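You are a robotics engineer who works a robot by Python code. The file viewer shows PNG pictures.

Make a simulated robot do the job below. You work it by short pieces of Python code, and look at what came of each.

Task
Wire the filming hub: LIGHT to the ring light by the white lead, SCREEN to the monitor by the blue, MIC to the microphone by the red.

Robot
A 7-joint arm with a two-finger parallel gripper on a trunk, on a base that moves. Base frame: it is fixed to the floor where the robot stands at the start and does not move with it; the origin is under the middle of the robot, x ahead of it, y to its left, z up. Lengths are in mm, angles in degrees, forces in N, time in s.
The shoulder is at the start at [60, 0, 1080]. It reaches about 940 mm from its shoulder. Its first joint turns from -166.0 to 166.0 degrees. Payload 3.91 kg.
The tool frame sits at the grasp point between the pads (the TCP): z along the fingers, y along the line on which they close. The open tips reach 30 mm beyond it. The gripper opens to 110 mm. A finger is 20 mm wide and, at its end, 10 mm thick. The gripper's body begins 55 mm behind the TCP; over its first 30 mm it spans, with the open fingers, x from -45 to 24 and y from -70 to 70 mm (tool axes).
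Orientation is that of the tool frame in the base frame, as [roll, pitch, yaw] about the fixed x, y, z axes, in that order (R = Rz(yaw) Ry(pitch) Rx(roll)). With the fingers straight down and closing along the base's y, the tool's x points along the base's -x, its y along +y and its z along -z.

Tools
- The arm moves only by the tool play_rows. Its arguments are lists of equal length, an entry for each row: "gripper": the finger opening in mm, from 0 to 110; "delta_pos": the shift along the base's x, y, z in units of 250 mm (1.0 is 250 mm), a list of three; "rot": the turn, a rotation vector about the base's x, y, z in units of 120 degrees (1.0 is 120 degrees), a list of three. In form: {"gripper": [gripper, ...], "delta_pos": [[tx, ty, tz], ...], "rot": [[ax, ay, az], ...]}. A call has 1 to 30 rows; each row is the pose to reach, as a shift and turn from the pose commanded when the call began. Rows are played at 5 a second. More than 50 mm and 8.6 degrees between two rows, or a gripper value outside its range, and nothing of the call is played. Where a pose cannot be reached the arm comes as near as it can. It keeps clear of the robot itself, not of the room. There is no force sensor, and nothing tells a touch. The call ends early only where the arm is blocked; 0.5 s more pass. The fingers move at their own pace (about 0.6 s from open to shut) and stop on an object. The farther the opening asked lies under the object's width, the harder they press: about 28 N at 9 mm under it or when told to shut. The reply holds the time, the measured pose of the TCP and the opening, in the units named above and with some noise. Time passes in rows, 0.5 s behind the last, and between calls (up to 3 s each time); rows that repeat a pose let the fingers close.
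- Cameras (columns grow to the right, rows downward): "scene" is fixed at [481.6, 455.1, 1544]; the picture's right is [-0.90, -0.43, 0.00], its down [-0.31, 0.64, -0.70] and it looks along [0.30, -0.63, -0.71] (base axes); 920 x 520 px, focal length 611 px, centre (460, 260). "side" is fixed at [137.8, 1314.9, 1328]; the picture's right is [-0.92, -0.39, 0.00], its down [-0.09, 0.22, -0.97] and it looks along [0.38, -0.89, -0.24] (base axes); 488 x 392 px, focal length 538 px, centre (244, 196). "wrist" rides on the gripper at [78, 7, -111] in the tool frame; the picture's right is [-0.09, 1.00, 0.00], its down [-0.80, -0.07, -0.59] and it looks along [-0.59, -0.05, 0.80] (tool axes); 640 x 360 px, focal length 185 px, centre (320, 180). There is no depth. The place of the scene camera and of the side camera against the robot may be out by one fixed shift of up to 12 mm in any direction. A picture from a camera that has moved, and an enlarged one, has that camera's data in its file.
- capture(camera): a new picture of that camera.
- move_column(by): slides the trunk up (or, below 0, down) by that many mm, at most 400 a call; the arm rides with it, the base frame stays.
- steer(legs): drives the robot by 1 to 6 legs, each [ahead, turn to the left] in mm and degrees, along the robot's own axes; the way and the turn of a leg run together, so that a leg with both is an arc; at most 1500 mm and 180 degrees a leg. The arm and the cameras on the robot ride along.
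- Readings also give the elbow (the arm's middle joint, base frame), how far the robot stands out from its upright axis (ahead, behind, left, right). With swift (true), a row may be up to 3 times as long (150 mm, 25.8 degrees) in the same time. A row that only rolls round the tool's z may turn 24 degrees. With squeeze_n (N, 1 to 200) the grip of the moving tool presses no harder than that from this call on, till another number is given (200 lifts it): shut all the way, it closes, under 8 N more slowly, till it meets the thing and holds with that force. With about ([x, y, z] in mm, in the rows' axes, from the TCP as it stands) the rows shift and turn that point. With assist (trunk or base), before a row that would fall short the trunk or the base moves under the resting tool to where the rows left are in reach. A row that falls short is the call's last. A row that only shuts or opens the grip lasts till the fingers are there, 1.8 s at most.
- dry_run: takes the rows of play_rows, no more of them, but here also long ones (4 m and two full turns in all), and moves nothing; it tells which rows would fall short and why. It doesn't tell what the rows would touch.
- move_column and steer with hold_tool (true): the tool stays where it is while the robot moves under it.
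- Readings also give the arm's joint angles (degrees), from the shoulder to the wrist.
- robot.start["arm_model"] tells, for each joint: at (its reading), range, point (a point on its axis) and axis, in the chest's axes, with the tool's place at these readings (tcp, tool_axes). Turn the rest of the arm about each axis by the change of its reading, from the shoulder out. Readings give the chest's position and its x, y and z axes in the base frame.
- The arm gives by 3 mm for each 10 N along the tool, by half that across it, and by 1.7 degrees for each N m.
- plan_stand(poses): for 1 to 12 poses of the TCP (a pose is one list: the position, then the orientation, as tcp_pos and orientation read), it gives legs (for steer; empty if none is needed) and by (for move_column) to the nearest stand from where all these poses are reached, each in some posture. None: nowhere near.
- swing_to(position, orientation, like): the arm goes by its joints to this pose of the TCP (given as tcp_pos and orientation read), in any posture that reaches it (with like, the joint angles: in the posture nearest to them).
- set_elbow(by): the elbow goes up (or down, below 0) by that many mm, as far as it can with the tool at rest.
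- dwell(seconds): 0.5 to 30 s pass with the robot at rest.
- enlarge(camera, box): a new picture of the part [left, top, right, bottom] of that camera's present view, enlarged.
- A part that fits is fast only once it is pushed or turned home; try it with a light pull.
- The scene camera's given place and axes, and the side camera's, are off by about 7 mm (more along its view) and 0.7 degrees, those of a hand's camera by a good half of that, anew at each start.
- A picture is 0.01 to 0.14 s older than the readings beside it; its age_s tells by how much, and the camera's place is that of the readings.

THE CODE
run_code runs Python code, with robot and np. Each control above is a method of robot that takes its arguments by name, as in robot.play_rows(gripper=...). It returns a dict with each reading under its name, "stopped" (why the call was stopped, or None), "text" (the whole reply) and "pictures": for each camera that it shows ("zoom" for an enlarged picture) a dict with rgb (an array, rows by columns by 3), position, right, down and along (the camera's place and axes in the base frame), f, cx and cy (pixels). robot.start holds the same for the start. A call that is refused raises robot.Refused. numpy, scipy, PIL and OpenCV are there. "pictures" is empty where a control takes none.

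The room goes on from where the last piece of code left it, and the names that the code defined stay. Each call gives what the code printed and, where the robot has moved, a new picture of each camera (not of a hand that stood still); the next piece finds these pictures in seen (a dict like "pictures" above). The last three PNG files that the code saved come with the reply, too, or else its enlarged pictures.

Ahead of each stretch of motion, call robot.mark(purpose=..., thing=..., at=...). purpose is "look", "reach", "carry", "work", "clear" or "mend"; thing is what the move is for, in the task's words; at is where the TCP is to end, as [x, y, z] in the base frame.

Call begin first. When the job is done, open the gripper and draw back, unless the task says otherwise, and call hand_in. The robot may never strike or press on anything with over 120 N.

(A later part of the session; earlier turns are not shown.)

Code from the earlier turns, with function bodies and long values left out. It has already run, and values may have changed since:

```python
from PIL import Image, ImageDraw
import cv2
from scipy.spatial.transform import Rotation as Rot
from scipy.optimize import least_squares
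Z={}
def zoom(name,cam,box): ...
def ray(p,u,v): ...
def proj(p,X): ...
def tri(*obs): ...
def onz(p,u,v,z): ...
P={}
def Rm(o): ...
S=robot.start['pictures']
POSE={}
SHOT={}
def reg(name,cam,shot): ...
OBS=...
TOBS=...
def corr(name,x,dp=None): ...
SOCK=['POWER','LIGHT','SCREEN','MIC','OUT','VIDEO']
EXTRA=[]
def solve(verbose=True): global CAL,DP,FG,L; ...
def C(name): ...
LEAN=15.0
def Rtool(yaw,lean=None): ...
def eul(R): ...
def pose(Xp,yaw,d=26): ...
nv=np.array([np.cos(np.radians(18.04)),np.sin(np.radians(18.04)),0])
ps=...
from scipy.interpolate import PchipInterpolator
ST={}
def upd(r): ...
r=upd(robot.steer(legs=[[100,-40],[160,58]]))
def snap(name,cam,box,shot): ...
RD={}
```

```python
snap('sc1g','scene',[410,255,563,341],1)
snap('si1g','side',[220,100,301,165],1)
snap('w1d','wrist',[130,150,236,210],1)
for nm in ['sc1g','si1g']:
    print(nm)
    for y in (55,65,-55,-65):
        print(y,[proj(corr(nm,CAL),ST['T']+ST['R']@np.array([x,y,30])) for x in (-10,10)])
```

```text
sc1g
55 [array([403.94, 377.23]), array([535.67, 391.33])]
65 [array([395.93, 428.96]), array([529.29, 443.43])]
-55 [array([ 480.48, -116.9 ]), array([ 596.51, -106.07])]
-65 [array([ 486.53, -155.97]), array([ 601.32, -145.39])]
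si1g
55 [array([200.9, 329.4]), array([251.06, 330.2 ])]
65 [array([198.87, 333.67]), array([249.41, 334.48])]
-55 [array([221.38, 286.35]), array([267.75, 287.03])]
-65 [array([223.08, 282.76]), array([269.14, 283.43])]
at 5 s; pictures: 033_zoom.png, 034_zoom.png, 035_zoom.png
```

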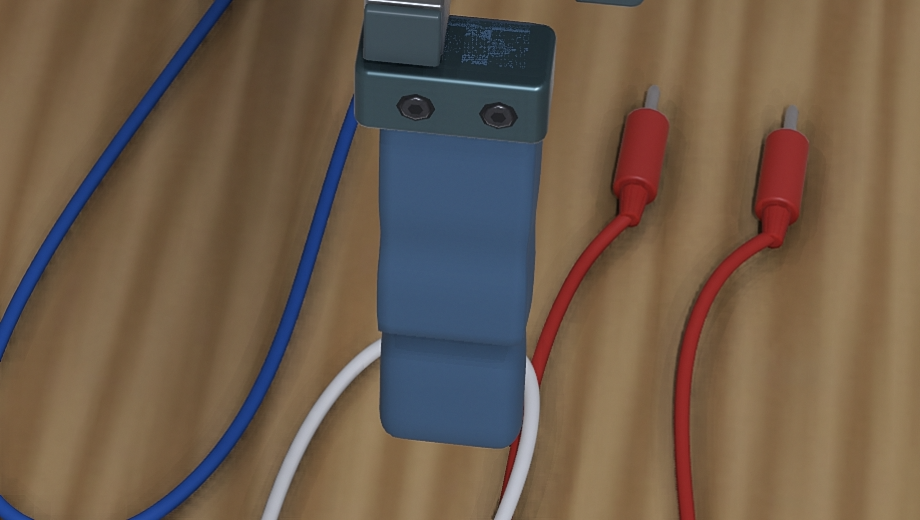

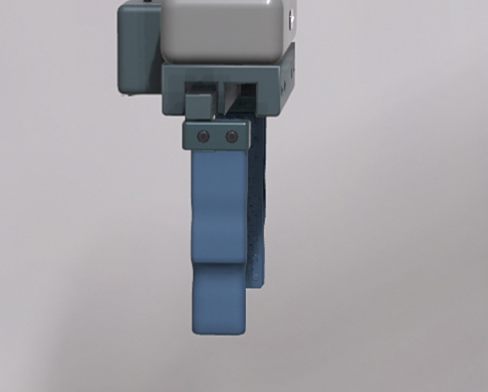

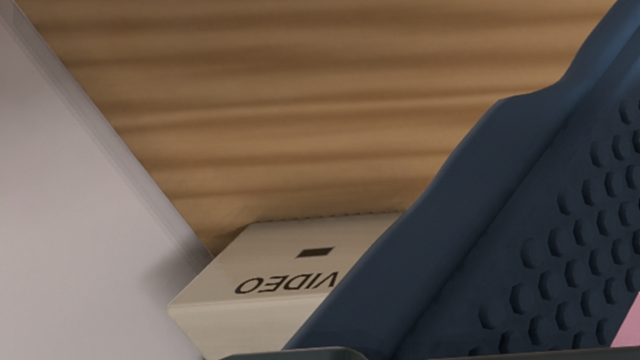

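```python
for n_ in ['w1a','w1b','w1c','w1d']: print(Z[n_]['position'],np.array(Z[n_]['along'])*1000,np.array(Z[n_]['right'])*1000)
def blob(name,u,v,r=22):
    g=Z[name]['rgb'].astype(float).mean(2);u0,v0=int(round(u)),int(round(v))
    a,b=max(v0-r,0),max(u0-r,0);sub=g[a:v0+r+1,b:u0+r+1]
    dark=np.median(g[v0-1:v0+2,u0-1:u0+2]);bg=np.percentile(sub,60)
    m=(sub<(dark+bg)/2).astype(np.uint8);n,lab=cv2.connectedComponents(m);mm=lab==lab[v0-a,u0-b]
    md=cv2.dilate(mm.astype(np.uint8),np.ones((3,3)))>0
    w=np.clip((bg-sub)/(bg-dark),0,1)*md;yy,xx=np.mgrid[:sub.shape[0],:sub.shape[1]]
    return (b+(w*xx).sum()/w.sum()+.5,a+(w*yy).sum()/w.sum()+.5,w.sum())
for i,o in enumerate(OBS):
    if o[0] in SOCK:
        b=blob(o[1],o[2],o[3],36 if o[0] in('SCREEN','VIDEO') else 22);print(o,np.array(b));OBS[i]=(o[0],o[1],b[0],b[1],0.7)
for k,n_,u,v in [('MIC','w1a',91,186),('SCREEN','w1a',216,176),('LIGHT','w1a',343,166),('POWER','w1a',558,149),('VIDEO','w1d',315,252)]:
    b=blob(n_,u,v);print(k,np.array(b));OBS.append((k,n_,b[0],b[1],0.7))
OBS+=[('w1tip','w1b',420,250,2),('w2tip','w1b',447,160,2),('w1back','w1b',320,231,3),('w2back','w1b',342,139,3),
      ('r1tip','w1c',452,165,2),('r2tip','w1c',404,54,2),('r1back','w1c',574,162,3),('r2back','w1c',532,51,3),('b1back','w1c',208,332,3),('b2back','w1c',172,238,3)]
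TOBS+=[(-1,1,10,'si1g',192,334,1.5),(1,1,10,'si1g',245,335,1.5),(1,-1,0,'si1g',263,288,2),(-1,1,10,'sc1g',380,435,5),(1,1,10,'sc1g',519,449,5)]
SOBS=[(-1,'sc_g',463,232),(1,'sc_g',529,253),(-1,'si_g',198,172),(1,'si_g',227,173),(-1,'sc1g',415,107),(1,'sc1g',498,116),(-1,'si1g',203,136),(1,'si1g',231.5,136.5)]
def solve(verbose=True,only=None):
    global CAL,L,DP,FG
    names=sorted({o[0] for o in OBS}); shots=sorted({SHOT[o[1]] for o in OBS}|{SHOT[o[3]] for o in TOBS}|{SHOT[o[1]] for o in SOBS})
    for k in names:
        if k not in P:
            oo=[(Z[o[1]],o[2],o[3]) for o in OBS if o[0]==k]
            P[k]=tri(*oo)[0]
    x0=np.concatenate([CAL,np.zeros(6+6*len(shots))]+[L.get(k,P[k]) for k in names])
    o1=24;o2=o1+6*len(shots)
    def unpack(x):
        return {k:x[o2+3*i:o2+3*i+3] for i,k in enumerate(names)},{s:x[o1+6*i:o1+6*i+6] for i,s in enumerate(shots)}
    def res(x,show=False):
        L,DP=unpack(x);r=[]
        r+=list(x[0:6]/[6,6,9,.5,.5,.5])+list(x[6:12]/[6,6,9,.5,.5,.5])+list(x[12:18]/[3,3,6,.3,.3,.3])+list(x[18:24]/[.5,.5,.7,3,6,10])
        for s in shots: r+=list(DP[s]/[.4,.4,.4,.12,.12,.12])
        C={n:corr(n,x,DP[SHOT[n]]) for n in {o[1] for o in OBS}|{o[3] for o in TOBS}|{o[1] for o in SOBS}}
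        TP={s:(POSE[s][0]+DP[s][:3],Rot.from_rotvec(np.radians(DP[s][3:])).as_matrix()@POSE[s][1],POSE[s][2]) for s in shots}
        for k,n,u,v,s in OBS:
            e=proj(C[n],L[k])-[u,v];r+=list(e/s)
            if show and np.abs(e/s).max()>1.5: print(k,n,e)
        for sx,sy,dy,n,u,v,s in TOBS:
            T,R,w=TP[SHOT[n]]
            e=proj(C[n],T+R@np.array([sx*(10+x[18]),sy*(w/2+dy+x[19]),30+x[20]]))-[u,v];r+=list(e/s)
            if show and np.abs(e/s).max()>1.5: print('finger',sx,sy,n,e)
        for sx,n,u,v in SOBS:
            T,R,w=TP[SHOT[n]]
            e=proj(C[n],T+R@np.array([sx*(5.5+x[21]),w/2+20+x[22],-45+x[23]]))-[u,v];r+=list(e/1.0)
            if show and np.abs(e).max()>1.5: print('screw',sx,n,e)
        zs=np.array([L[k][2] for k in SOCK]);r+=list((zs-zs.mean())/0.2)
        for f in EXTRA: r+=list(f(L))
        return np.array(r)
    s=least_squares(res,x0,loss='soft_l1',f_scale=2.0,x_scale='jac')
    CAL=s.x[:18];FG=s.x[18:24];L,DP=unpack(s.x)
    if verbose:
        res(s.x,True);print('cost',s.cost);print(CAL.reshape(3,6),FG)
        cov=np.linalg.inv(s.jac.T@s.jac);sd=np.sqrt(np.diag(cov))
        for i,k in enumerate(names):
            if only is None or k in only: print(k,L[k],sd[o2+3*i:o2+3*i+3])
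solve();print(DP)
```

```text
[ 553.8   59.2 1246.5] [ 580.6  126.7 -804.2] [-216.   976.4   -2.1]
[ 553.8   59.2 1246.5] [ 580.6  126.7 -804.2] [-216.   976.4   -2.1]
[ 553.8   59.2 1246.5] [ 580.6  126.7 -804.2] [-216.   976.4   -2.1]
[ 553.8   59.2 1246.5] [ 580.6  126.7 -804.2] [-216.   976.4   -2.1]
('POWER', 'sc_s1', 299.5, 455.5, 1.0) [299.54 455.85 276.75]
('POWER', 'si_s', 186, 338, 1.0) [186.26 338.86  49.39]
('LIGHT', 'sc_s1', 433.5, 73.5, 1.0) [433.93  74.18 198.87]
('LIGHT', 'si_s', 236, 262.5, 1.0) [236.08 262.83  36.87]
('SCREEN', 'sc_s2', 384.5, 324, 1.0) [384.13 324.56 440.07]
('SCREEN', 'si_s', 263, 221, 1.0) [262.92 221.75  80.48]
('MIC', 'sc_s2', 448.5, 141.5, 1.0) [448.65 141.49  77.83]
('MIC', 'si_s', 288, 183, 1.0) [287.98 183.52  18.99]
('OUT', 'sc_s3', 419.5, 436, 1.0) [419.28 435.91  62.97]
('OUT', 'si_s', 324, 128, 1.0) [323.98 128.66  16.9 ]
('VIDEO', 'sc_s3', 530, 122, 1.0) [529.82 122.01 253.01]
('VIDEO', 'si_s', 368.5, 59, 1.0) [368.81  59.79  49.51]
MIC [ 91.08 186.07  42.12]
SCREEN [216.5  176.32 228.57]
LIGHT [343.6  166.42  93.64]
POWER [558.97 149.6  102.14]
VIDEO [315.15 252.42 223.46]
finger -1 1 wrR [-0.62  3.5 ]
cost 16.382472548780008
[[ 1.44  4.42  9.94  0.07 -0.25  0.17]
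 [-2.03  3.42 14.7  -0.22  0.03  0.11]
 [ 3.96  2.03  6.92 -0.09 -0.02  0.19]] [-0.18  0.95 -0.13 -0.04 -2.81 -3.08]
LIGHT [873.85  82.33 833.66] [1.41 1.17 1.45]
MIC [910.61 -31.36 833.67] [1.59 1.4  1.46]
OUT [ 939.79 -121.45  833.64] [1.79 1.73 1.47]
POWER [843.28 176.99 833.66] [1.3  1.09 1.45]
SCREEN [892.26  25.53 833.65] [1.49 1.27 1.45]
VIDEO [ 981.13 -249.36  833.65] [2.11 2.26 1.48]
b1back [ 787.24 -332.54  813.03] [1.83 3.01 1.99]
b1botrear_r [ 782.59 -342.76  803.35] [1.86 3.13 2.05]
b1topfront_r [ 782.29 -367.68  821.74] [1.88 3.28 2.03]
b1toprear_l [ 792.48 -342.89  821.5 ] [1.87 3.13 2.01]
b1toprear_r [ 783.21 -343.35  821.51] [1.84 3.12 2.  ]
b2back [ 747.57 -331.8   813.2 ] [1.69 2.94 1.95]
hubcorner_bot [864.71 114.46 804.83] [2.15 2.03 2.89]
hubcorner_top [864.88 114.12 870.37] [2.12 1.99 2.73]
r1back [ 684.35 -168.7   807.32] [1.53 2.2  2.51]
r1tip [ 696.52 -217.92  804.85] [1.63 2.53 3.08]
r2back [ 647.62 -177.87  807.55] [1.41 2.18 2.49]
r2tip [ 659.86 -227.69  803.49] [1.54 2.97 3.67]
tablecorner [ 677.32 -438.99  801.31] [2.31 6.12 4.09]
w1back [729.14 122.01 808.84] [1.36 1.26 1.95]
w1tip [728.48 164.92 808.11] [1.3  1.17 1.81]
w2back [690.37 121.38 808.73] [1.26 1.21 1.91]
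w2tip [690.13 164.3  808.33] [1.2  1.13 1.77]
{0: array([-0.03, -0.27, -0.02, -0.01, -0.03, -0.11]), 1: array([0.02, 0.29, 0.06, 0.02, 0.07, 0.03])}
at 5 s; pictures: none, as the robot has not moved
```

```python
CMD={'T':ST['T'].copy(),'R':ST['R'].copy(),'w':110.0}
def tcp_of_tip(X,R): return np.array(X,float)-R[:,2]*30
def plan(wps,grip=None,vmax=42,wmax=7.8,nmin=3,ease=True,gspan=(0,1)):
    """wps: list of (T,R) TCP poses; a smooth path through them from the commanded pose"""
    Ts=np.array([CMD['T']]+[w[0] for w in wps],float);Rs=Rot.from_matrix([CMD['R']]+[w[1] for w in wps])
    rv=(Rs*Rs[0].inv()).as_rotvec()
    seg=np.maximum(np.linalg.norm(np.diff(Ts,axis=0),axis=1)/vmax,np.degrees((Rs[1:]*Rs[:-1].inv()).magnitude())/wmax)
    seg=np.maximum(seg,1e-3);s=np.r_[0,np.cumsum(seg)]
    f=PchipInterpolator(s,np.c_[Ts,rv]);n=max(nmin,int(np.ceil(s[-1])))
    while True:
        if ease and n>=3:
            v=np.minimum(1,np.minimum((np.arange(n)+.7)/2.0,(n-np.arange(n)-.4)/2.6))
        else: v=np.ones(n)
        u=np.cumsum(v)/v.sum();q=f(u*s[-1]);qq=np.vstack([np.r_[Ts[0],0,0,0],q])
        RR=Rot.from_rotvec(qq[:,3:])
        if np.linalg.norm(np.diff(qq[:,:3],axis=0),axis=1).max()<=min(vmax*1.1,49) and np.degrees((RR[1:]*RR[:-1].inv()).magnitude()).max()<=8.4: break
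        n+=1
    g1=CMD['w'] if grip is None else grip
    g=CMD['w']+(g1-CMD['w'])*np.clip((np.arange(1,n+1)/n-gspan[0])/(gspan[1]-gspan[0]),0,1)
    return {'gripper':[float(x) for x in g],'delta_pos':((q[:,:3]-Ts[0])/250).tolist(),'rot':(np.degrees(q[:,3:])/120).tolist()}
def play(rows,**kw):
    r=robot.play_rows(**rows,**kw)
    CMD['T']=CMD['T']+np.array(rows['delta_pos'][-1])*250
    CMD['R']=Rot.from_rotvec(np.radians(np.array(rows['rot'][-1])*120)).as_matrix()@CMD['R'];CMD['w']=rows['gripper'][-1]
    upd(r);print('rows',len(rows['gripper']),'meas-cmd',ST['T']-CMD['T'],np.degrees(Rot.from_matrix(ST['R']@CMD['R'].T).as_rotvec()),'chest',r['chest position'])
    if r['stopped']: print(r['text'])
    return r
def go(wps,grip=None,**kw): return play(plan(wps,grip,**kw))
def fl(v): return [round(float(x),1) for x in v]
Rg=Rtool(90.9)
tip=np.array([728.8,142.5,806.8])
Tg=tcp_of_tip(tip,Rg);Th=Tg+[0,0,35]
rows=plan([(Th,Rg)],grip=30)
print(len(rows['gripper']));print(robot.dry_run(**rows)['text'])
robot.mark(purpose='reach',thing='white lead, first plug',at=fl(Tg))
play(rows)
snap('w2a','wrist',[255,95,385,168],2);snap('si2a','side',[175,220,256,285],2);snap('sc2a','scene',[320,385,473,471],2)
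```

```text
11
every row is in reach
t 7.4 tcp [728.6, 135.6, 866.9] [-179.8, 15.1, -89.0] w 29.4 stopped None q [15.0, 37.9, 17.4, 116.8, 10.1, 22.8, -84.0] elbow [561.7, -22.5, 1358.7]
rows 11 meas-cmd [-0.32  0.86 -3.88] [ 0.1  -0.19  0.05] chest [243.7, -64.6, 1080.8]
at 7 s; pictures: scene, wrist, side, 038_zoom.png, 039_zoom.png, 040_zoom.png
```

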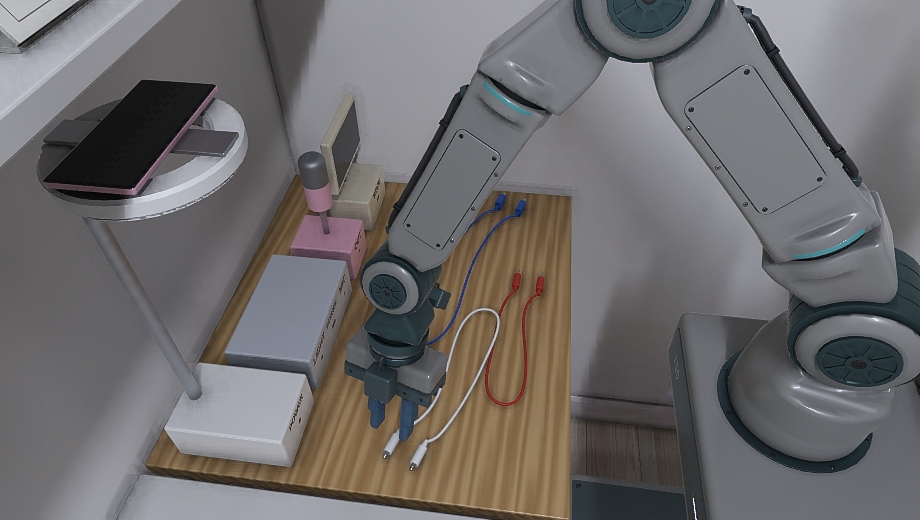

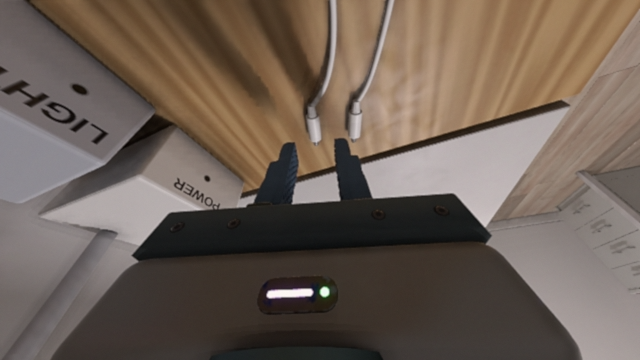

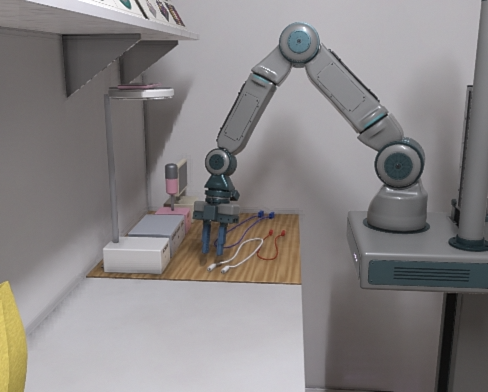

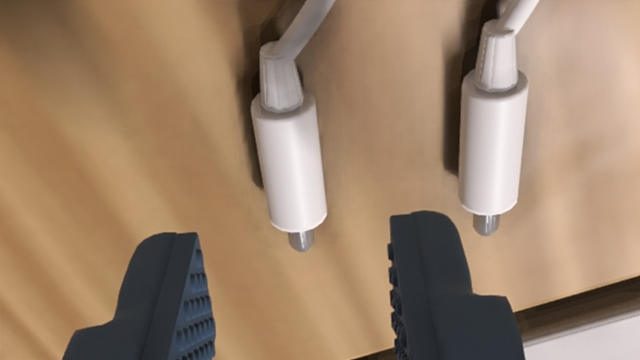

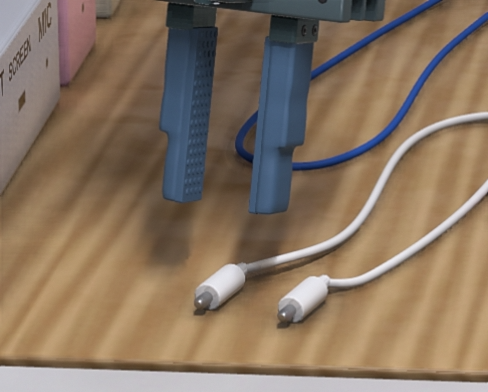

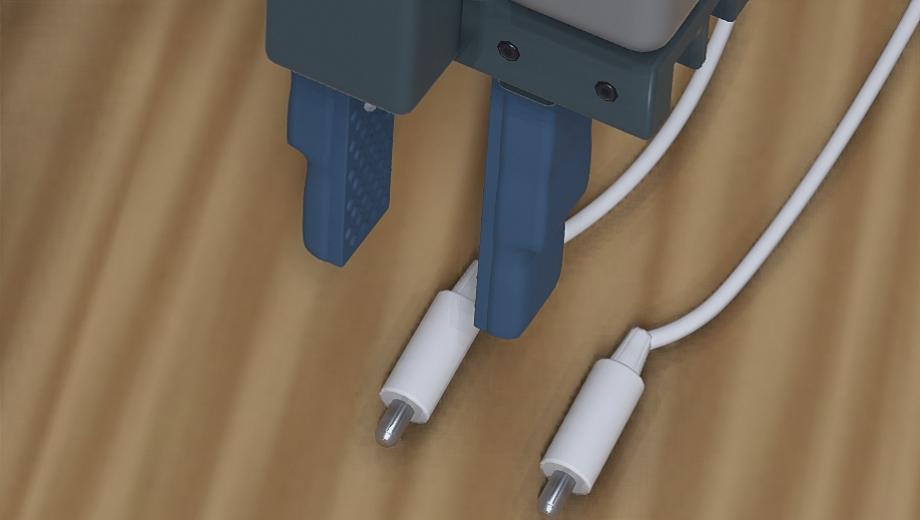

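```python
print(Z['w2a']['position'],seen['wrist']['position'],Z['w2a']['age_s'])
# hand-eye as given
def handeye(p,T,R):
    A=np.array([p['right'],p['down'],p['along']]).T
    return R.T@(np.array(p['position'])-T),R.T@A
for n_,s in (('wr0',0),('w1a',1),('w2a',2)): print(*handeye(Z[n_],*POSE[s][:2]))
for nm in ['sc2a','si2a','w2a']:
    print(nm)
    for y in (14.7,-14.7):
        print(y,[proj(corr(nm,CAL),ST['T']+ST['R']@np.array([x,y,30])) for x in (-10,10)])
    print([proj(corr(nm,CAL),L[k]) for k in ('w1tip','w2tip','w1back','w2back')])
```

```text
[724.3  30.7 956.9] [724.3  30.7 956.9] 0.112
[  77.49    7.13 -111.79] [[-0.09 -0.8  -0.59]
 [ 1.   -0.07 -0.06]
 [ 0.   -0.59  0.8 ]]
[  76.35    6.7  -110.8 ] [[-0.09 -0.8  -0.59]
 [ 1.   -0.07 -0.05]
 [ 0.   -0.59  0.8 ]]
[  77.74    5.73 -114.22] [[-0.09 -0.8  -0.59]
 [ 1.   -0.07 -0.05]
 [-0.   -0.59  0.8 ]]
sc2a
14.7 [array([462.56, 344.12]), array([508.7 , 278.86])]
-14.7 [array([337.82, 290.12]), array([386.02, 226.7 ])]
[array([385.06, 439.75]), array([546.5 , 510.89]), array([482.19, 269.55]), array([641.35, 337.23])]
si2a
14.7 [array([242.13, 226.45]), array([261.54, 223.08])]
-14.7 [array([178.98, 217.08]), array([199.09, 213.87])]
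[array([198.95, 303.7 ]), array([282.2 , 316.15]), array([242.35, 267.38]), array([324.65, 279.95])]
w2a
14.7 [array([392.29, 314.02]), array([386.83, 207.44])]
-14.7 [array([226.72, 327.36]), array([208.24, 222.95])]
[array([310.99, 249.27]), array([495.9 , 234.78]), array([287.48,  61.53]), array([514.98,  39.86])]
at 7 s; pictures: none, as the robot has not moved
```

```python
def orth(A):
    U,_,V=np.linalg.svd(A);return U@V
def camA(p): return orth(np.array([p['right'],p['down'],p['along']]).T)
Rs0=orth(np.array(robot.start['arm_model']['tool_axes']).T)
HE_R=Rs0.T@camA(Z['wr0']);HE_p=np.array([77.6,6.9,-111.3])
def toolpose(p):
    R=camA(p)@HE_R.T;return np.array(p['position'])-R@HE_p,R
for n_,s,w in (('wr0',0,110),('w1a',1,110),('w2a',2,30)):
    T,R=toolpose(Z[n_]);print(T,eul(R));POSE[s]=(T,R,w)
print(CMD['T'],eul(CMD['R']))
OBS+=[('w1tip','w2a',302,245,3),('w2tip','w2a',486,229,3),('w1back','w2a',276,52,5),('w2back','w2a',499,30,5)]
TOBS+=[(1,-1,0,'w2a',198,233,2),(1,1,0,'w2a',390,215,2),(-1,1,0,'sc2a',475,326,2),(-1,-1,0,'sc2a',342,267,2),(1,-1,0,'sc2a',389,206,2),
       (-1,1,0,'si2a',249,212,1.5),(-1,-1,0,'si2a',184,202,2),(1,-1,0,'si2a',201,199,2)]
solve();print(DP)
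```

```text
[ 412.13   18.66 1136.32] [-179.99    0.02  179.99]
[ 629.96   75.85 1135.24] [-179.92    0.02 -162.47]
[729.72 134.79 869.76] [-179.85   15.15  -89.03]
[728.92 134.74 870.78] [180.   15.  -89.1]
finger -1 1 wrR [-0.02  4.32]
cost 18.63393927842661
[[-0.44  3.    5.53 -0.02 -0.26  0.08]
 [-2.99  3.72  3.14 -0.25 -0.01  0.  ]
 [ 3.41  2.3   6.92 -0.11  0.05  0.17]] [-0.23  0.67 -0.2   0.   -2.93 -3.94]
LIGHT [877.41  82.9  830.59] [0.67 0.66 0.98]
MIC [914.54 -31.65 830.58] [0.83 0.81 0.99]
OUT [ 943.97 -122.36  830.56] [1.02 1.03 1.  ]
POWER [846.52 178.32 830.59] [0.61 0.59 0.97]
SCREEN [896.    25.66 830.57] [0.74 0.73 0.98]
VIDEO [ 985.7  -251.2   830.55] [1.33 1.34 1.  ]
b1back [ 790.13 -334.89  810.23] [1.42 2.3  1.73]
b1botrear_r [ 785.45 -345.24  800.45] [1.45 2.46 1.8 ]
b1topfront_r [ 785.19 -370.3   819.03] [1.5  2.6  1.81]
b1toprear_l [ 795.45 -345.36  818.75] [1.47 2.47 1.78]
b1toprear_r [ 786.11 -345.84  818.77] [1.45 2.47 1.78]
b2back [ 750.13 -334.14  810.49] [1.32 2.25 1.71]
hubcorner_bot [868.13 115.3  801.5 ] [1.76 1.79 2.69]
hubcorner_top [868.43 114.88 867.59] [1.78 1.79 2.57]
r1back [ 686.25 -169.83  804.81] [1.26 1.89 2.39]
r1tip [ 698.39 -218.98  802.79] [1.38 2.22 2.98]
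r2back [ 649.25 -179.02  805.16] [1.15 1.88 2.38]
r2tip [ 661.48 -228.7   801.63] [1.31 2.74 3.6 ]
tablecorner [ 679.4  -442.13  798.64] [2.12 5.77 4.01]
w1back [731.48 122.56 805.39] [0.72 0.72 1.28]
w1tip [730.58 166.13 805.36] [0.62 0.68 1.12]
w2back [692.52 121.84 805.16] [0.68 0.7  1.25]
w2tip [691.9  165.35 805.46] [0.59 0.66 1.1 ]
{0: array([-0.22, -0.32, -0.3 , -0.03,  0.01, -0.08]), 1: array([0.38, 0.55, 0.16, 0.02, 0.05, 0.04]), 2: array([-0.15, -0.17,  0.16, -0.01,  0.  , -0.  ])}
at 7 s; pictures: none, as the robot has not moved
```

```python
def overlay(name,items,scale=1,fn=None,cam=None):
    im=Image.fromarray(Z[name]['rgb']).convert('RGB');im=im.resize((im.width*scale,im.height*scale),Image.LANCZOS);d=ImageDraw.Draw(im);c=cam or C(name)
    for pts_,col in items:
        uv=proj(c,np.array(pts_,float).reshape(-1,3))*scale
        if len(uv)==1: u,v=uv[0];d.line([u-5,v,u+5,v],fill=col);d.line([u,v-5,u,v+5],fill=col)
        else: d.line([tuple(x) for x in uv],fill=col)
    im.save(fn or f'ov_{name}.png')
def circ(c,ax,r):
    ax=np.array(ax,float)/np.linalg.norm(ax);a=np.cross(ax,[0,0,1]);a/=np.linalg.norm(a);b=np.cross(ax,a)
    t=np.linspace(0,2*np.pi,33)[:,None];return c+r*(np.cos(t)*a+np.sin(t)*b)
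it=[]
for k in('w1','w2'):
    ax=L[k+'tip']-L[k+'back'];ax[2]=0;ax/=np.linalg.norm(ax);print(np.degrees(np.arctan2(ax[1],ax[0])))
    f=L[k+'tip']-8.5*ax
    it+=[(circ(f,ax,6),'red'),(circ(f-26*ax,ax,6),'red'),(circ(f,ax,2.75),'lime'),([f+10*ax],'blue')]
overlay('w2a',it,2);overlay('sc2a',it)
```

```text
91.17974832615775
90.82049775435604
at 7 s; pictures: ov_w2a.png, ov_sc2a.png
```

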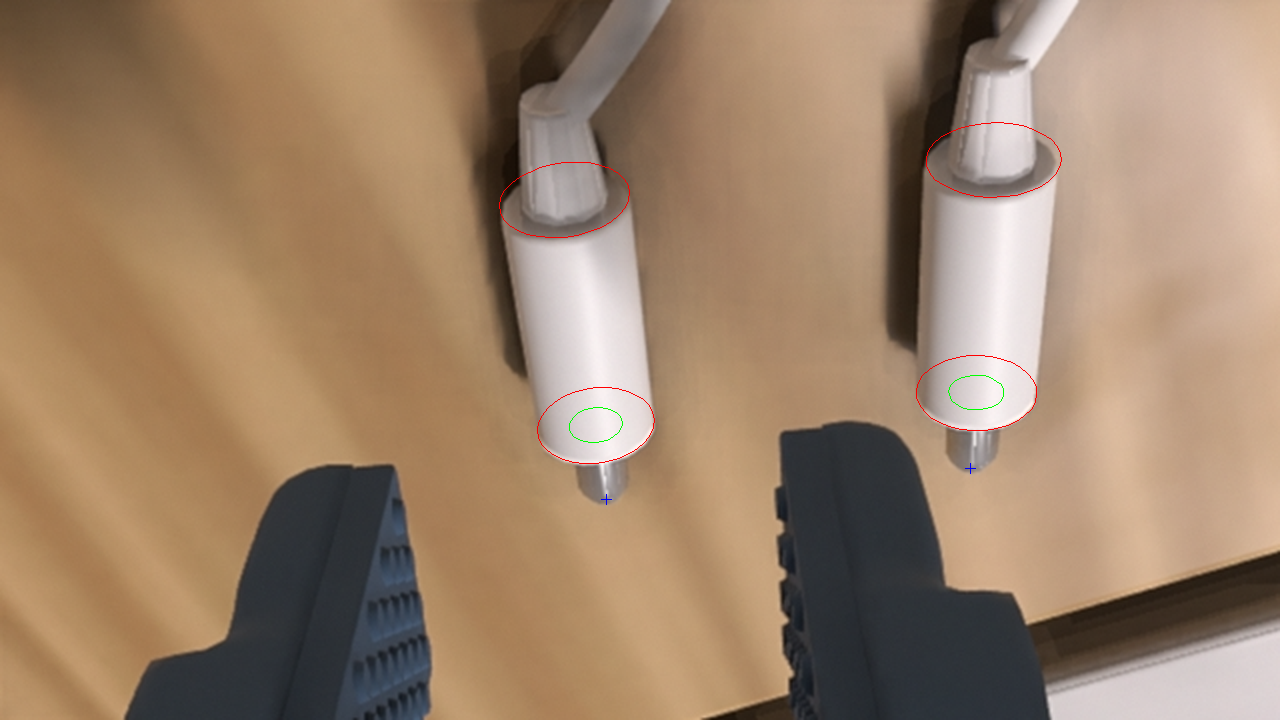

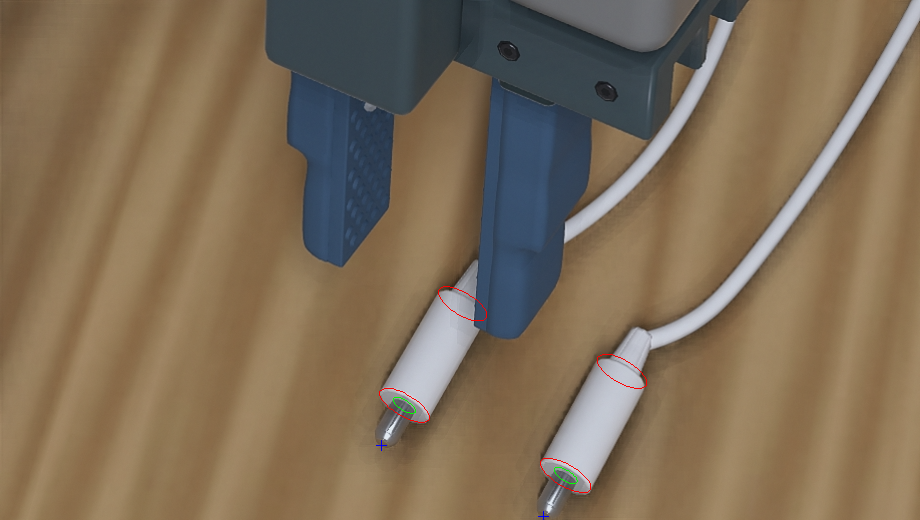

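```python
def actual(shot):
    T,R,w=POSE[shot];d=DP.get(shot,np.zeros(6));return T+d[:3],Rot.from_rotvec(np.radians(d[3:])).as_matrix()@R
Ta,Ra=actual(2);OFF=Ta-CMD['T'];print(OFF)
def snap(name,cam,box,shot):
    if shot not in POSE:
        p=robot.capture(camera='wrist')['pictures']['wrist'];T,R=toolpose(p);POSE[shot]=(T,R,ST['w']);print('shot',shot,T,eul(R),'-cmd',T-CMD['T'],np.degrees(Rot.from_matrix(R@CMD['R'].T).as_rotvec()))
    r=robot.enlarge(camera=cam,box=[int(round(b)) for b in box]);p=r['pictures']['zoom'];Z[name]=p;reg(name,cam,shot);return p
def snapat(name,cam,X,shot,mag=6):
    if cam=='wrist':
        p=robot.capture(camera='wrist')['pictures']['wrist']
    else: p=S[cam]
    Z['_']=p;reg('_',cam,shot);u,v=proj(corr('_',CAL),X);H,W=p['rgb'].shape[:2];w,h=W/mag/2,H/mag/2
    u=np.clip(u,w,W-w);v=np.clip(v,h,H-h)
    return snap(name,cam,[u-w,v-h,u+w,v+h],shot)
def addrows(rows,grips):
    for g in grips:
        rows['gripper'].append(float(g));rows['delta_pos'].append(rows['delta_pos'][-1]);rows['rot'].append(rows['rot'][-1])
    return rows
Rg=Rtool(91.0);tip=np.array([731.0,144.6,803.3]);Tg=tcp_of_tip(tip,Rg)
robot.mark(purpose='reach',thing='white lead, first plug',at=fl(Tg))
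play(addrows(plan([(Tg-OFF,Rg)],grip=26,vmax=18),[0]))
snapat('w3','wrist',tip,3,5);snapat('si3','side',tip,3);snapat('sc3','scene',tip,3)
```

```text
[ 0.65 -0.12 -0.86]
t 8.9 tcp [729.7, 137.6, 830.8] [-179.8, 15.1, -89.0] w 10.8 stopped None q [14.6, 43.1, 17.2, 115.9, 9.3, 18.5, -84.5] elbow [583.7, -22.2, 1334.8]
rows 4 meas-cmd [-0.78  0.65 -2.33] [ 0.1  -0.19 -0.05] chest [243.5, -64.4, 1080.8]
shot 3 [731.15 136.73 830.79] [-179.9    15.17  -88.93] -cmd [ 0.67 -0.23 -2.34] [ 0.17 -0.1   0.04]
at 9 s; pictures: scene, wrist, side, 045_zoom.png, 046_zoom.png, 047_zoom.png
```

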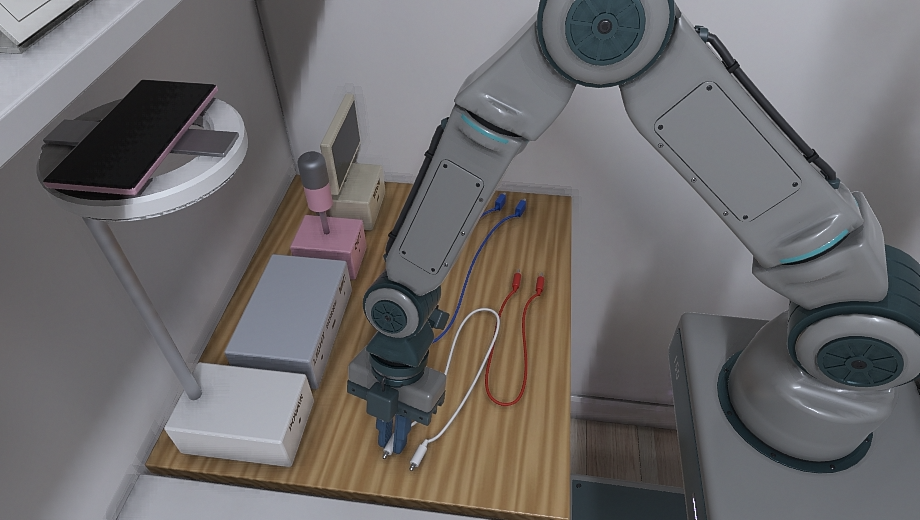

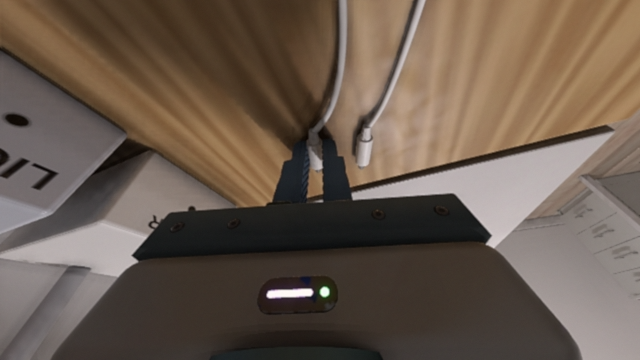

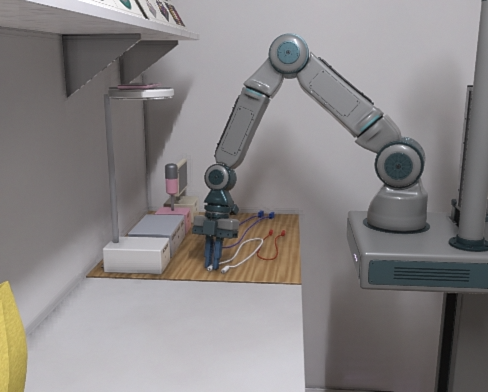

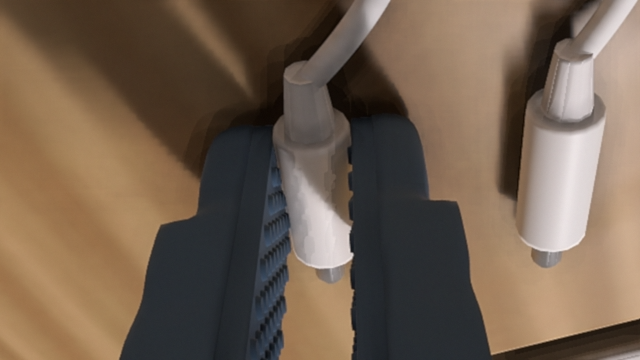

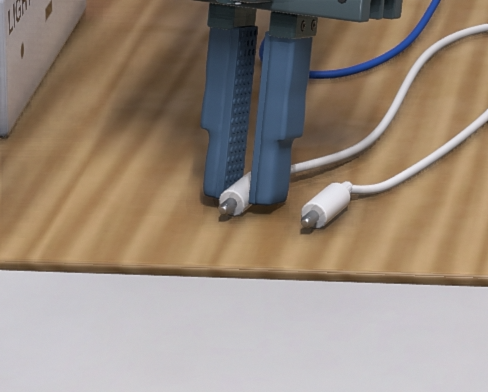

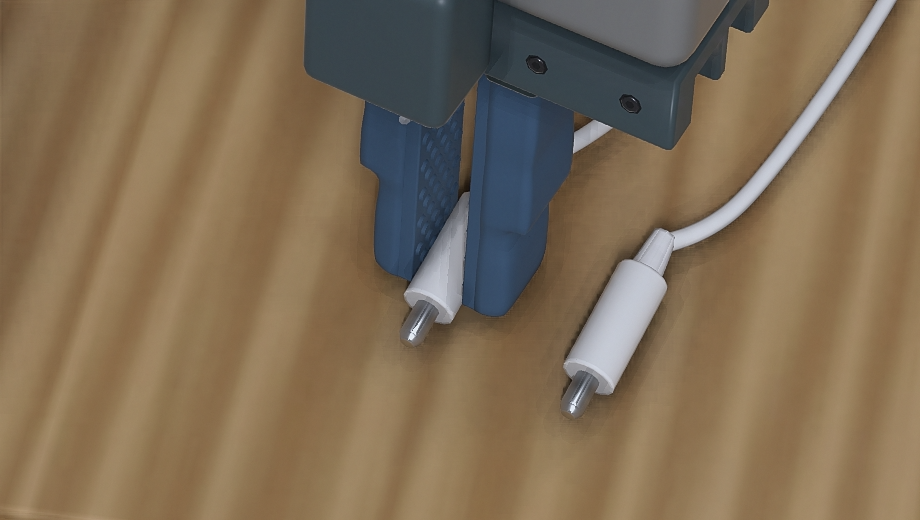

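```python
def yawof(v): return np.degrees(np.arctan2(v[1],v[0]))
d=L['POWER']-L['VIDEO'];YAW=yawof(d)-90;nv=np.array([np.cos(np.radians(YAW)),np.sin(np.radians(YAW)),0]);tv=np.cross([0,0,1],nv);print(YAW)
T3,R3,_=POSE[3]
ax=np.array([np.cos(np.radians(91)),np.sin(np.radians(91)),0])
front_t=R3.T@(L['w1tip']-8.5*ax-T3);print('plug front in tool',front_t, R3.T@ax)
print([proj(C('sc3'),T3+R3@np.array([-10,y,30])) for y in (6,-6)],proj(C('w3'),L['w2tip']))
Ri=Rtool(YAW)
OFF=np.array([0.65,-0.2,-1.3])
Tpre=L['LIGHT']-16*nv-Ri@front_t
Tin=L['LIGHT']-Ri@front_t
robot.mark(purpose='carry',thing='white lead, first plug to LIGHT',at=fl(Tin))
w1=(CMD['T']+[3,-3,28],Rtool(87))
w2=(Tpre-OFF-40*nv+[0,0,12],Rtool(YAW+12))
go([w1,w2,(Tpre-OFF,Ri)],vmax=30)
snapat('w4','wrist',L['LIGHT']-10*nv,4,6);snapat('si4','side',L['LIGHT']-10*nv,4,8);snapat('sc4','scene',L['LIGHT']-10*nv,4)
```

```text
17.954572509139055
plug front in tool [-13.52   0.09  30.02] [-0.97 -0.    0.26]
[array([461.02, 305.03]), array([412.3 , 283.66])] [547.38 261.04]
t 11.9 tcp [843.7, 72.4, 856.8] [179.9, 15.2, -162.0] w 10.8 stopped None q [-3.3, 43.5, -11.8, 105.5, 30.1, 18.8, -32.2] elbow [572.7, 47.7, 1327.8]
rows 13 meas-cmd [ 1.95  0.73 -0.58] [ 0.15 -0.16  0.07] chest [243.5, -64.6, 1080.4]
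shot 4 [843.38  71.51 856.76] [-180.     15.27 -161.95] -cmd [ 1.63 -0.16 -0.61] [ 0.08 -0.26  0.1 ]
at 12 s; pictures: scene, wrist, side, 052_zoom.png, 053_zoom.png, 054_zoom.png
```

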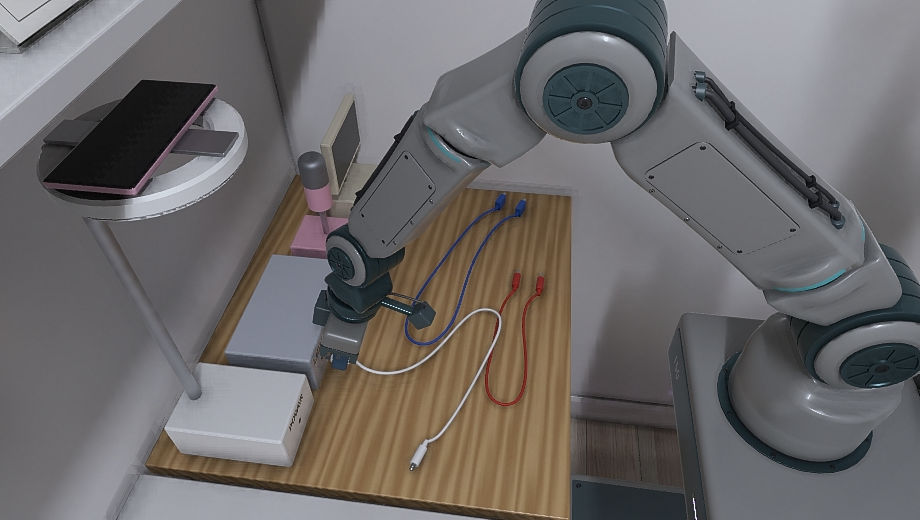

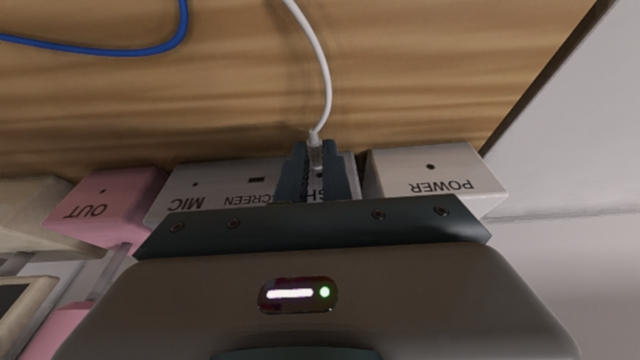

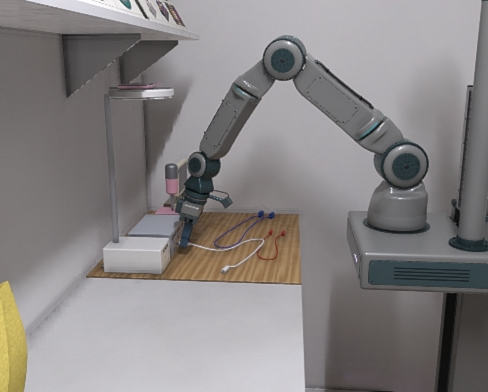

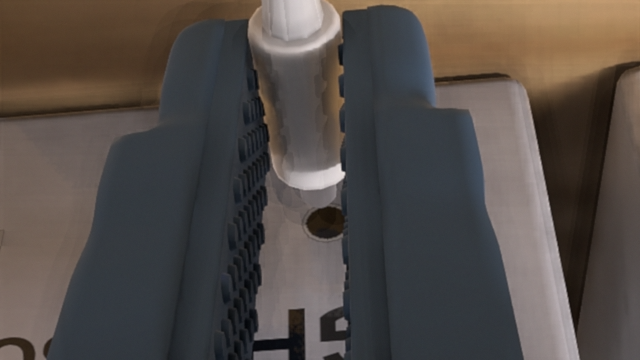

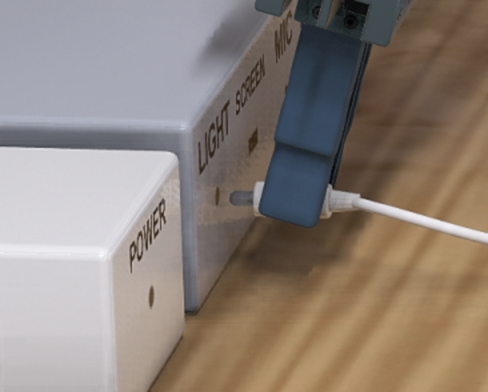

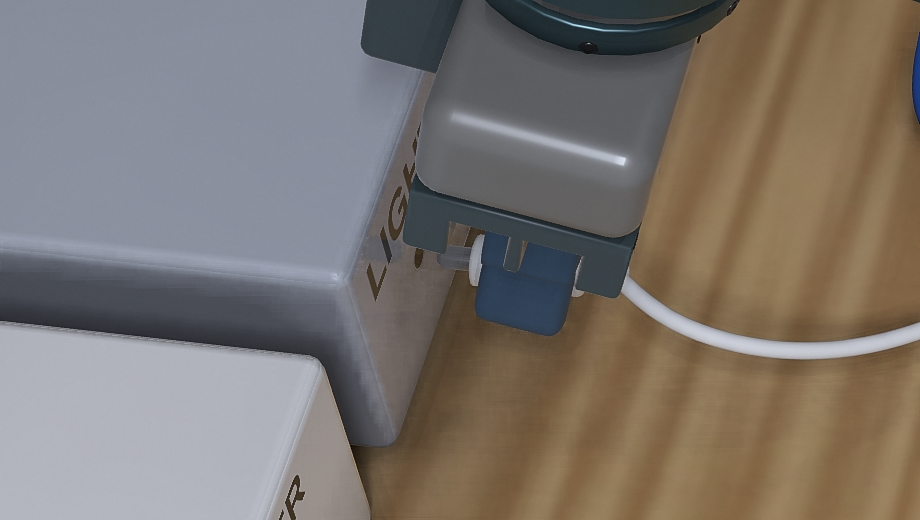

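```python
snapat('w4p','wrist',L['POWER'],4,6);snapat('w4m','wrist',(L['MIC']+L['SCREEN'])/2,4,6);snapat('w4o','wrist',L['OUT'],4,6)
for k,n_ in (('POWER','w4p'),('MIC','w4m'),('SCREEN','w4m'),('OUT','w4o')):
    uv=proj(C(n_),L[k]);g=Z[n_]['rgb'].astype(float).mean(2)
    u0,v0=int(uv[0]),int(uv[1]);sub=cv2.blur(g,(7,7))[v0-18:v0+19,u0-18:u0+19];j=np.unravel_index(sub.argmin(),sub.shape)
    b=blob(n_,u0-18+j[1],v0-18+j[0],85 if k=='SCREEN' else 36);print(k,uv,np.array(b));OBS.append((k,n_,b[0],b[1],1.0))
print(proj(C('w4'),L['LIGHT']));OBS.append(('LIGHT','w4',326,223,1.5))
solve(only=SOCK);print(DP[4])
def plugitems(f,ax,rb=6,lb=26,rp=2.75,lp=10):
    return [(circ(f,ax,rb),'red'),(circ(f-lb*ax,ax,rb),'red'),(circ(f+(lp-rp)*ax,ax,rp),'lime'),([f+lp*ax],'yellow')]
T,R=actual(4);f=T+R@front_t;a=R@(R3.T@ax)
print('rel n,t,z',(f-L['LIGHT'])@nv,(f-L['LIGHT'])@tv,(f-L['LIGHT'])[2])
it=plugitems(f,a)+[(circ(L['LIGHT'],nv,3.4),'cyan')]
def triple(names,it,X,half=(90,60),fn='ov.png',sc=5):
    ims=[]
    for nm in names:
        c=C(nm);u,v=proj(c,X);k=c['f']/np.linalg.norm(np.array(X)-c['position'])
        hw=half[0]*k/3.5;hh=half[1]*k/3.5;s=450/hw
        M=np.array([[s,0,-(u-hw-.5)*s-.5],[0,s,-(v-hh-.5)*s-.5]]);im=cv2.warpAffine(Z[nm]['rgb'],M,(900,int(2*hh*s+.5)),flags=cv2.INTER_CUBIC)
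        im=(255*(im/255.)**0.8).astype(np.uint8)
        im=Image.fromarray(im);d=ImageDraw.Draw(im)
        for pts_,col in it:
            uv=(proj(c,np.array(pts_,float).reshape(-1,3))-[u-hw,v-hh])*s
            if len(uv)==1: a_,b_=uv[0];d.line([a_-6,b_,a_+6,b_],fill=col);d.line([a_,b_-6,a_,b_+6],fill=col)
            else: d.line([tuple(x) for x in uv],fill=col)
        im.save(f'ov_{nm}.png')
triple(['w4','si4','sc4'],it,f,half=(130,85))
```

```text
POWER [320.6  181.02] [ 329.08  179.03 1236.81]
MIC [137.82 194.11] [139.75 194.47 471.59]
SCREEN [502.35 167.39] [ 505.4   167.33 2616.77]
OUT [321.54 180.98] [322.39 182.21 435.35]
[323.26 222.99]
finger -1 1 wrR [0.24 4.16]
cost 20.032958534163807
[[-0.07  3.09  6.09 -0.04 -0.28  0.05]
 [-2.06  3.79  4.18 -0.25 -0.05 -0.  ]
 [ 3.38  2.2   7.33 -0.1   0.06  0.17]] [-0.25  0.61 -0.06 -0.   -3.05 -3.69]
LIGHT [877.04  83.19 830.7 ] [0.51 0.4  0.83]
MIC [914.12 -31.12 830.71] [0.64 0.49 0.83]
OUT [ 943.57 -121.71  830.7 ] [0.81 0.68 0.84]
POWER [845.99 178.6  830.76] [0.46 0.4  0.82]
SCREEN [895.57  26.13 830.71] [0.56 0.42 0.83]
VIDEO [ 985.3  -250.32  830.69] [1.06 0.86 0.85]
[ 0.2  -0.11 -0.05  0.   -0.   -0.06]
rel n,t,z -14.516431576073954 -0.8018724071055425 0.6201355900582257
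at 12 s; pictures: ov_w4.png, ov_si4.png, ov_sc4.png
```

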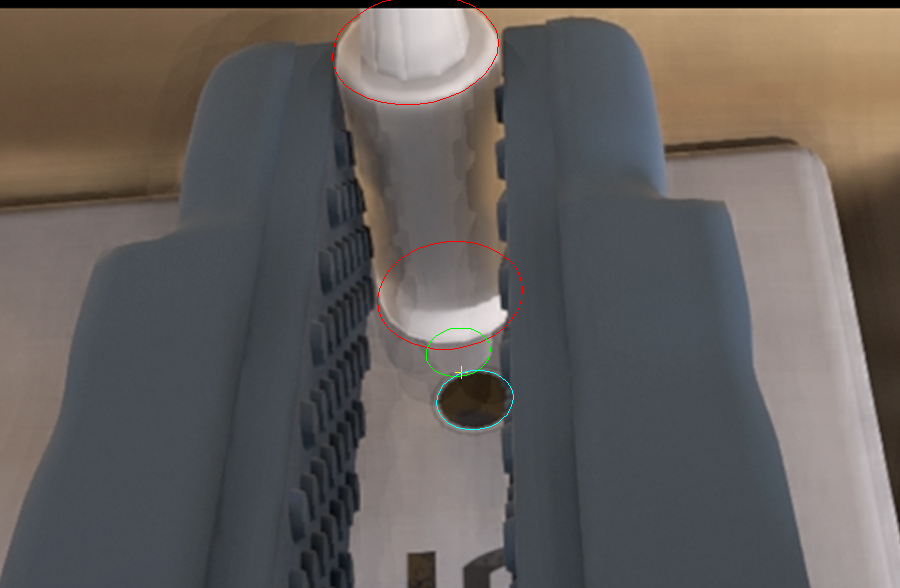

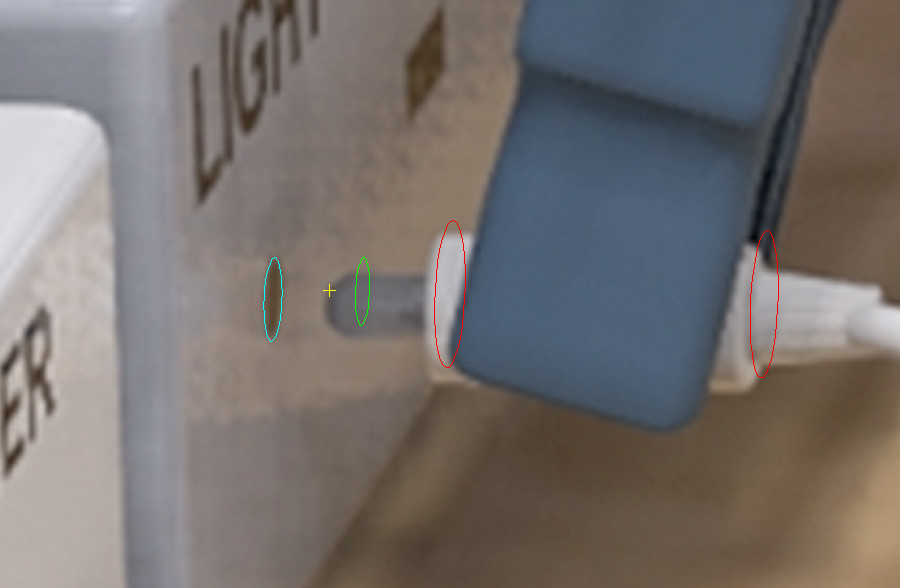

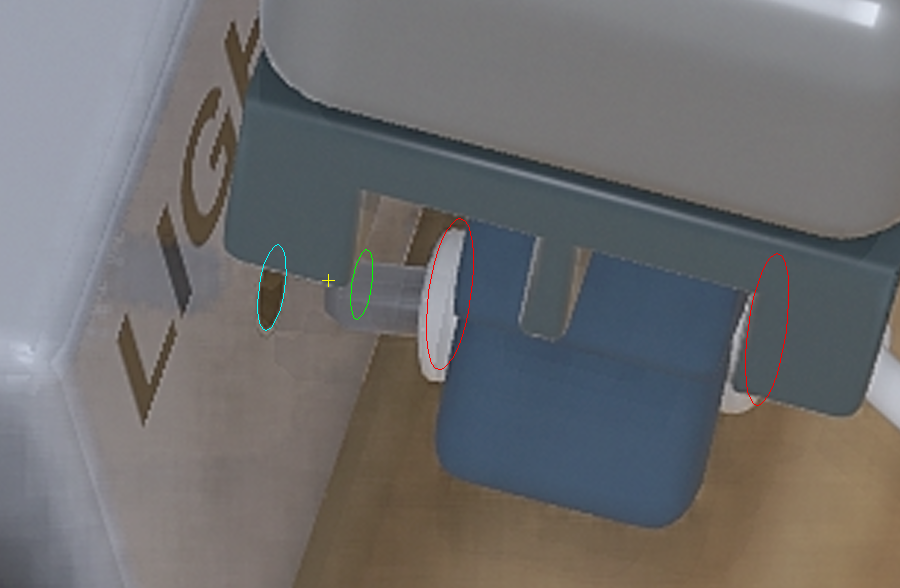

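```python
def rel(steps,grips=None,rots=None):
    """steps: list of (n,t,z) offsets from the commanded pose"""
    rows={'gripper':[float(CMD['w'])]*len(steps) if grips is None else [float(g) for g in grips],
          'delta_pos':[((s[0]*nv+s[1]*tv+np.array([0,0,s[2]]))/250).tolist() for s in steps],
          'rot':[[0,0,0]]*len(steps) if rots is None else [(np.array(r_,float)/120).tolist() for r_ in rots]}
    return rows
robot.mark(purpose='work',thing='white lead, first plug into LIGHT',at=fl(Tin))
play(rel([(2,.6,.5),(5,.6,.5),(9,.6,.5),(12.5,.6,.5),(15,.6,.5),(16,.6,.5)]))
def look(shot,X,half=(130,85),extra=[],cams=('wrist','side','scene')):
    nms=[]
    for cam,pre,mag in (('wrist','w',6),('side','si',8),('scene','sc',6)):
        if cam in cams: snapat(f'{pre}{shot}',cam,X,shot,mag);nms.append(f'{pre}{shot}')
    triple(nms,extra,X,half=half)
look(5,L['LIGHT']-6*nv,extra=plugitems(L['LIGHT'],nv)[:2]+[(circ(L['SCREEN'],nv,1),'cyan')])
```

```text
t 13.5 tcp [851.2, 76.8, 856.4] [180.0, 14.7, -161.9] w 10.8 stopped None q [-4.1, 44.7, -12.9, 102.7, 29.5, 21.1, -31.0] elbow [577.2, 50.2, 1326.3]
rows 6 meas-cmd [-5.59 -0.37 -1.48] [-0.09  0.29  0.15] chest [242.0, -65.7, 1079.0]
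shot 5 [853.12  75.77 857.63] [ 179.89   14.7  -162.  ] -cmd [-3.67 -1.4  -0.25] [0.01 0.31 0.08]
at 14 s; pictures: scene, wrist, side, ov_w5.png, ov_si5.png, ov_sc5.png
```

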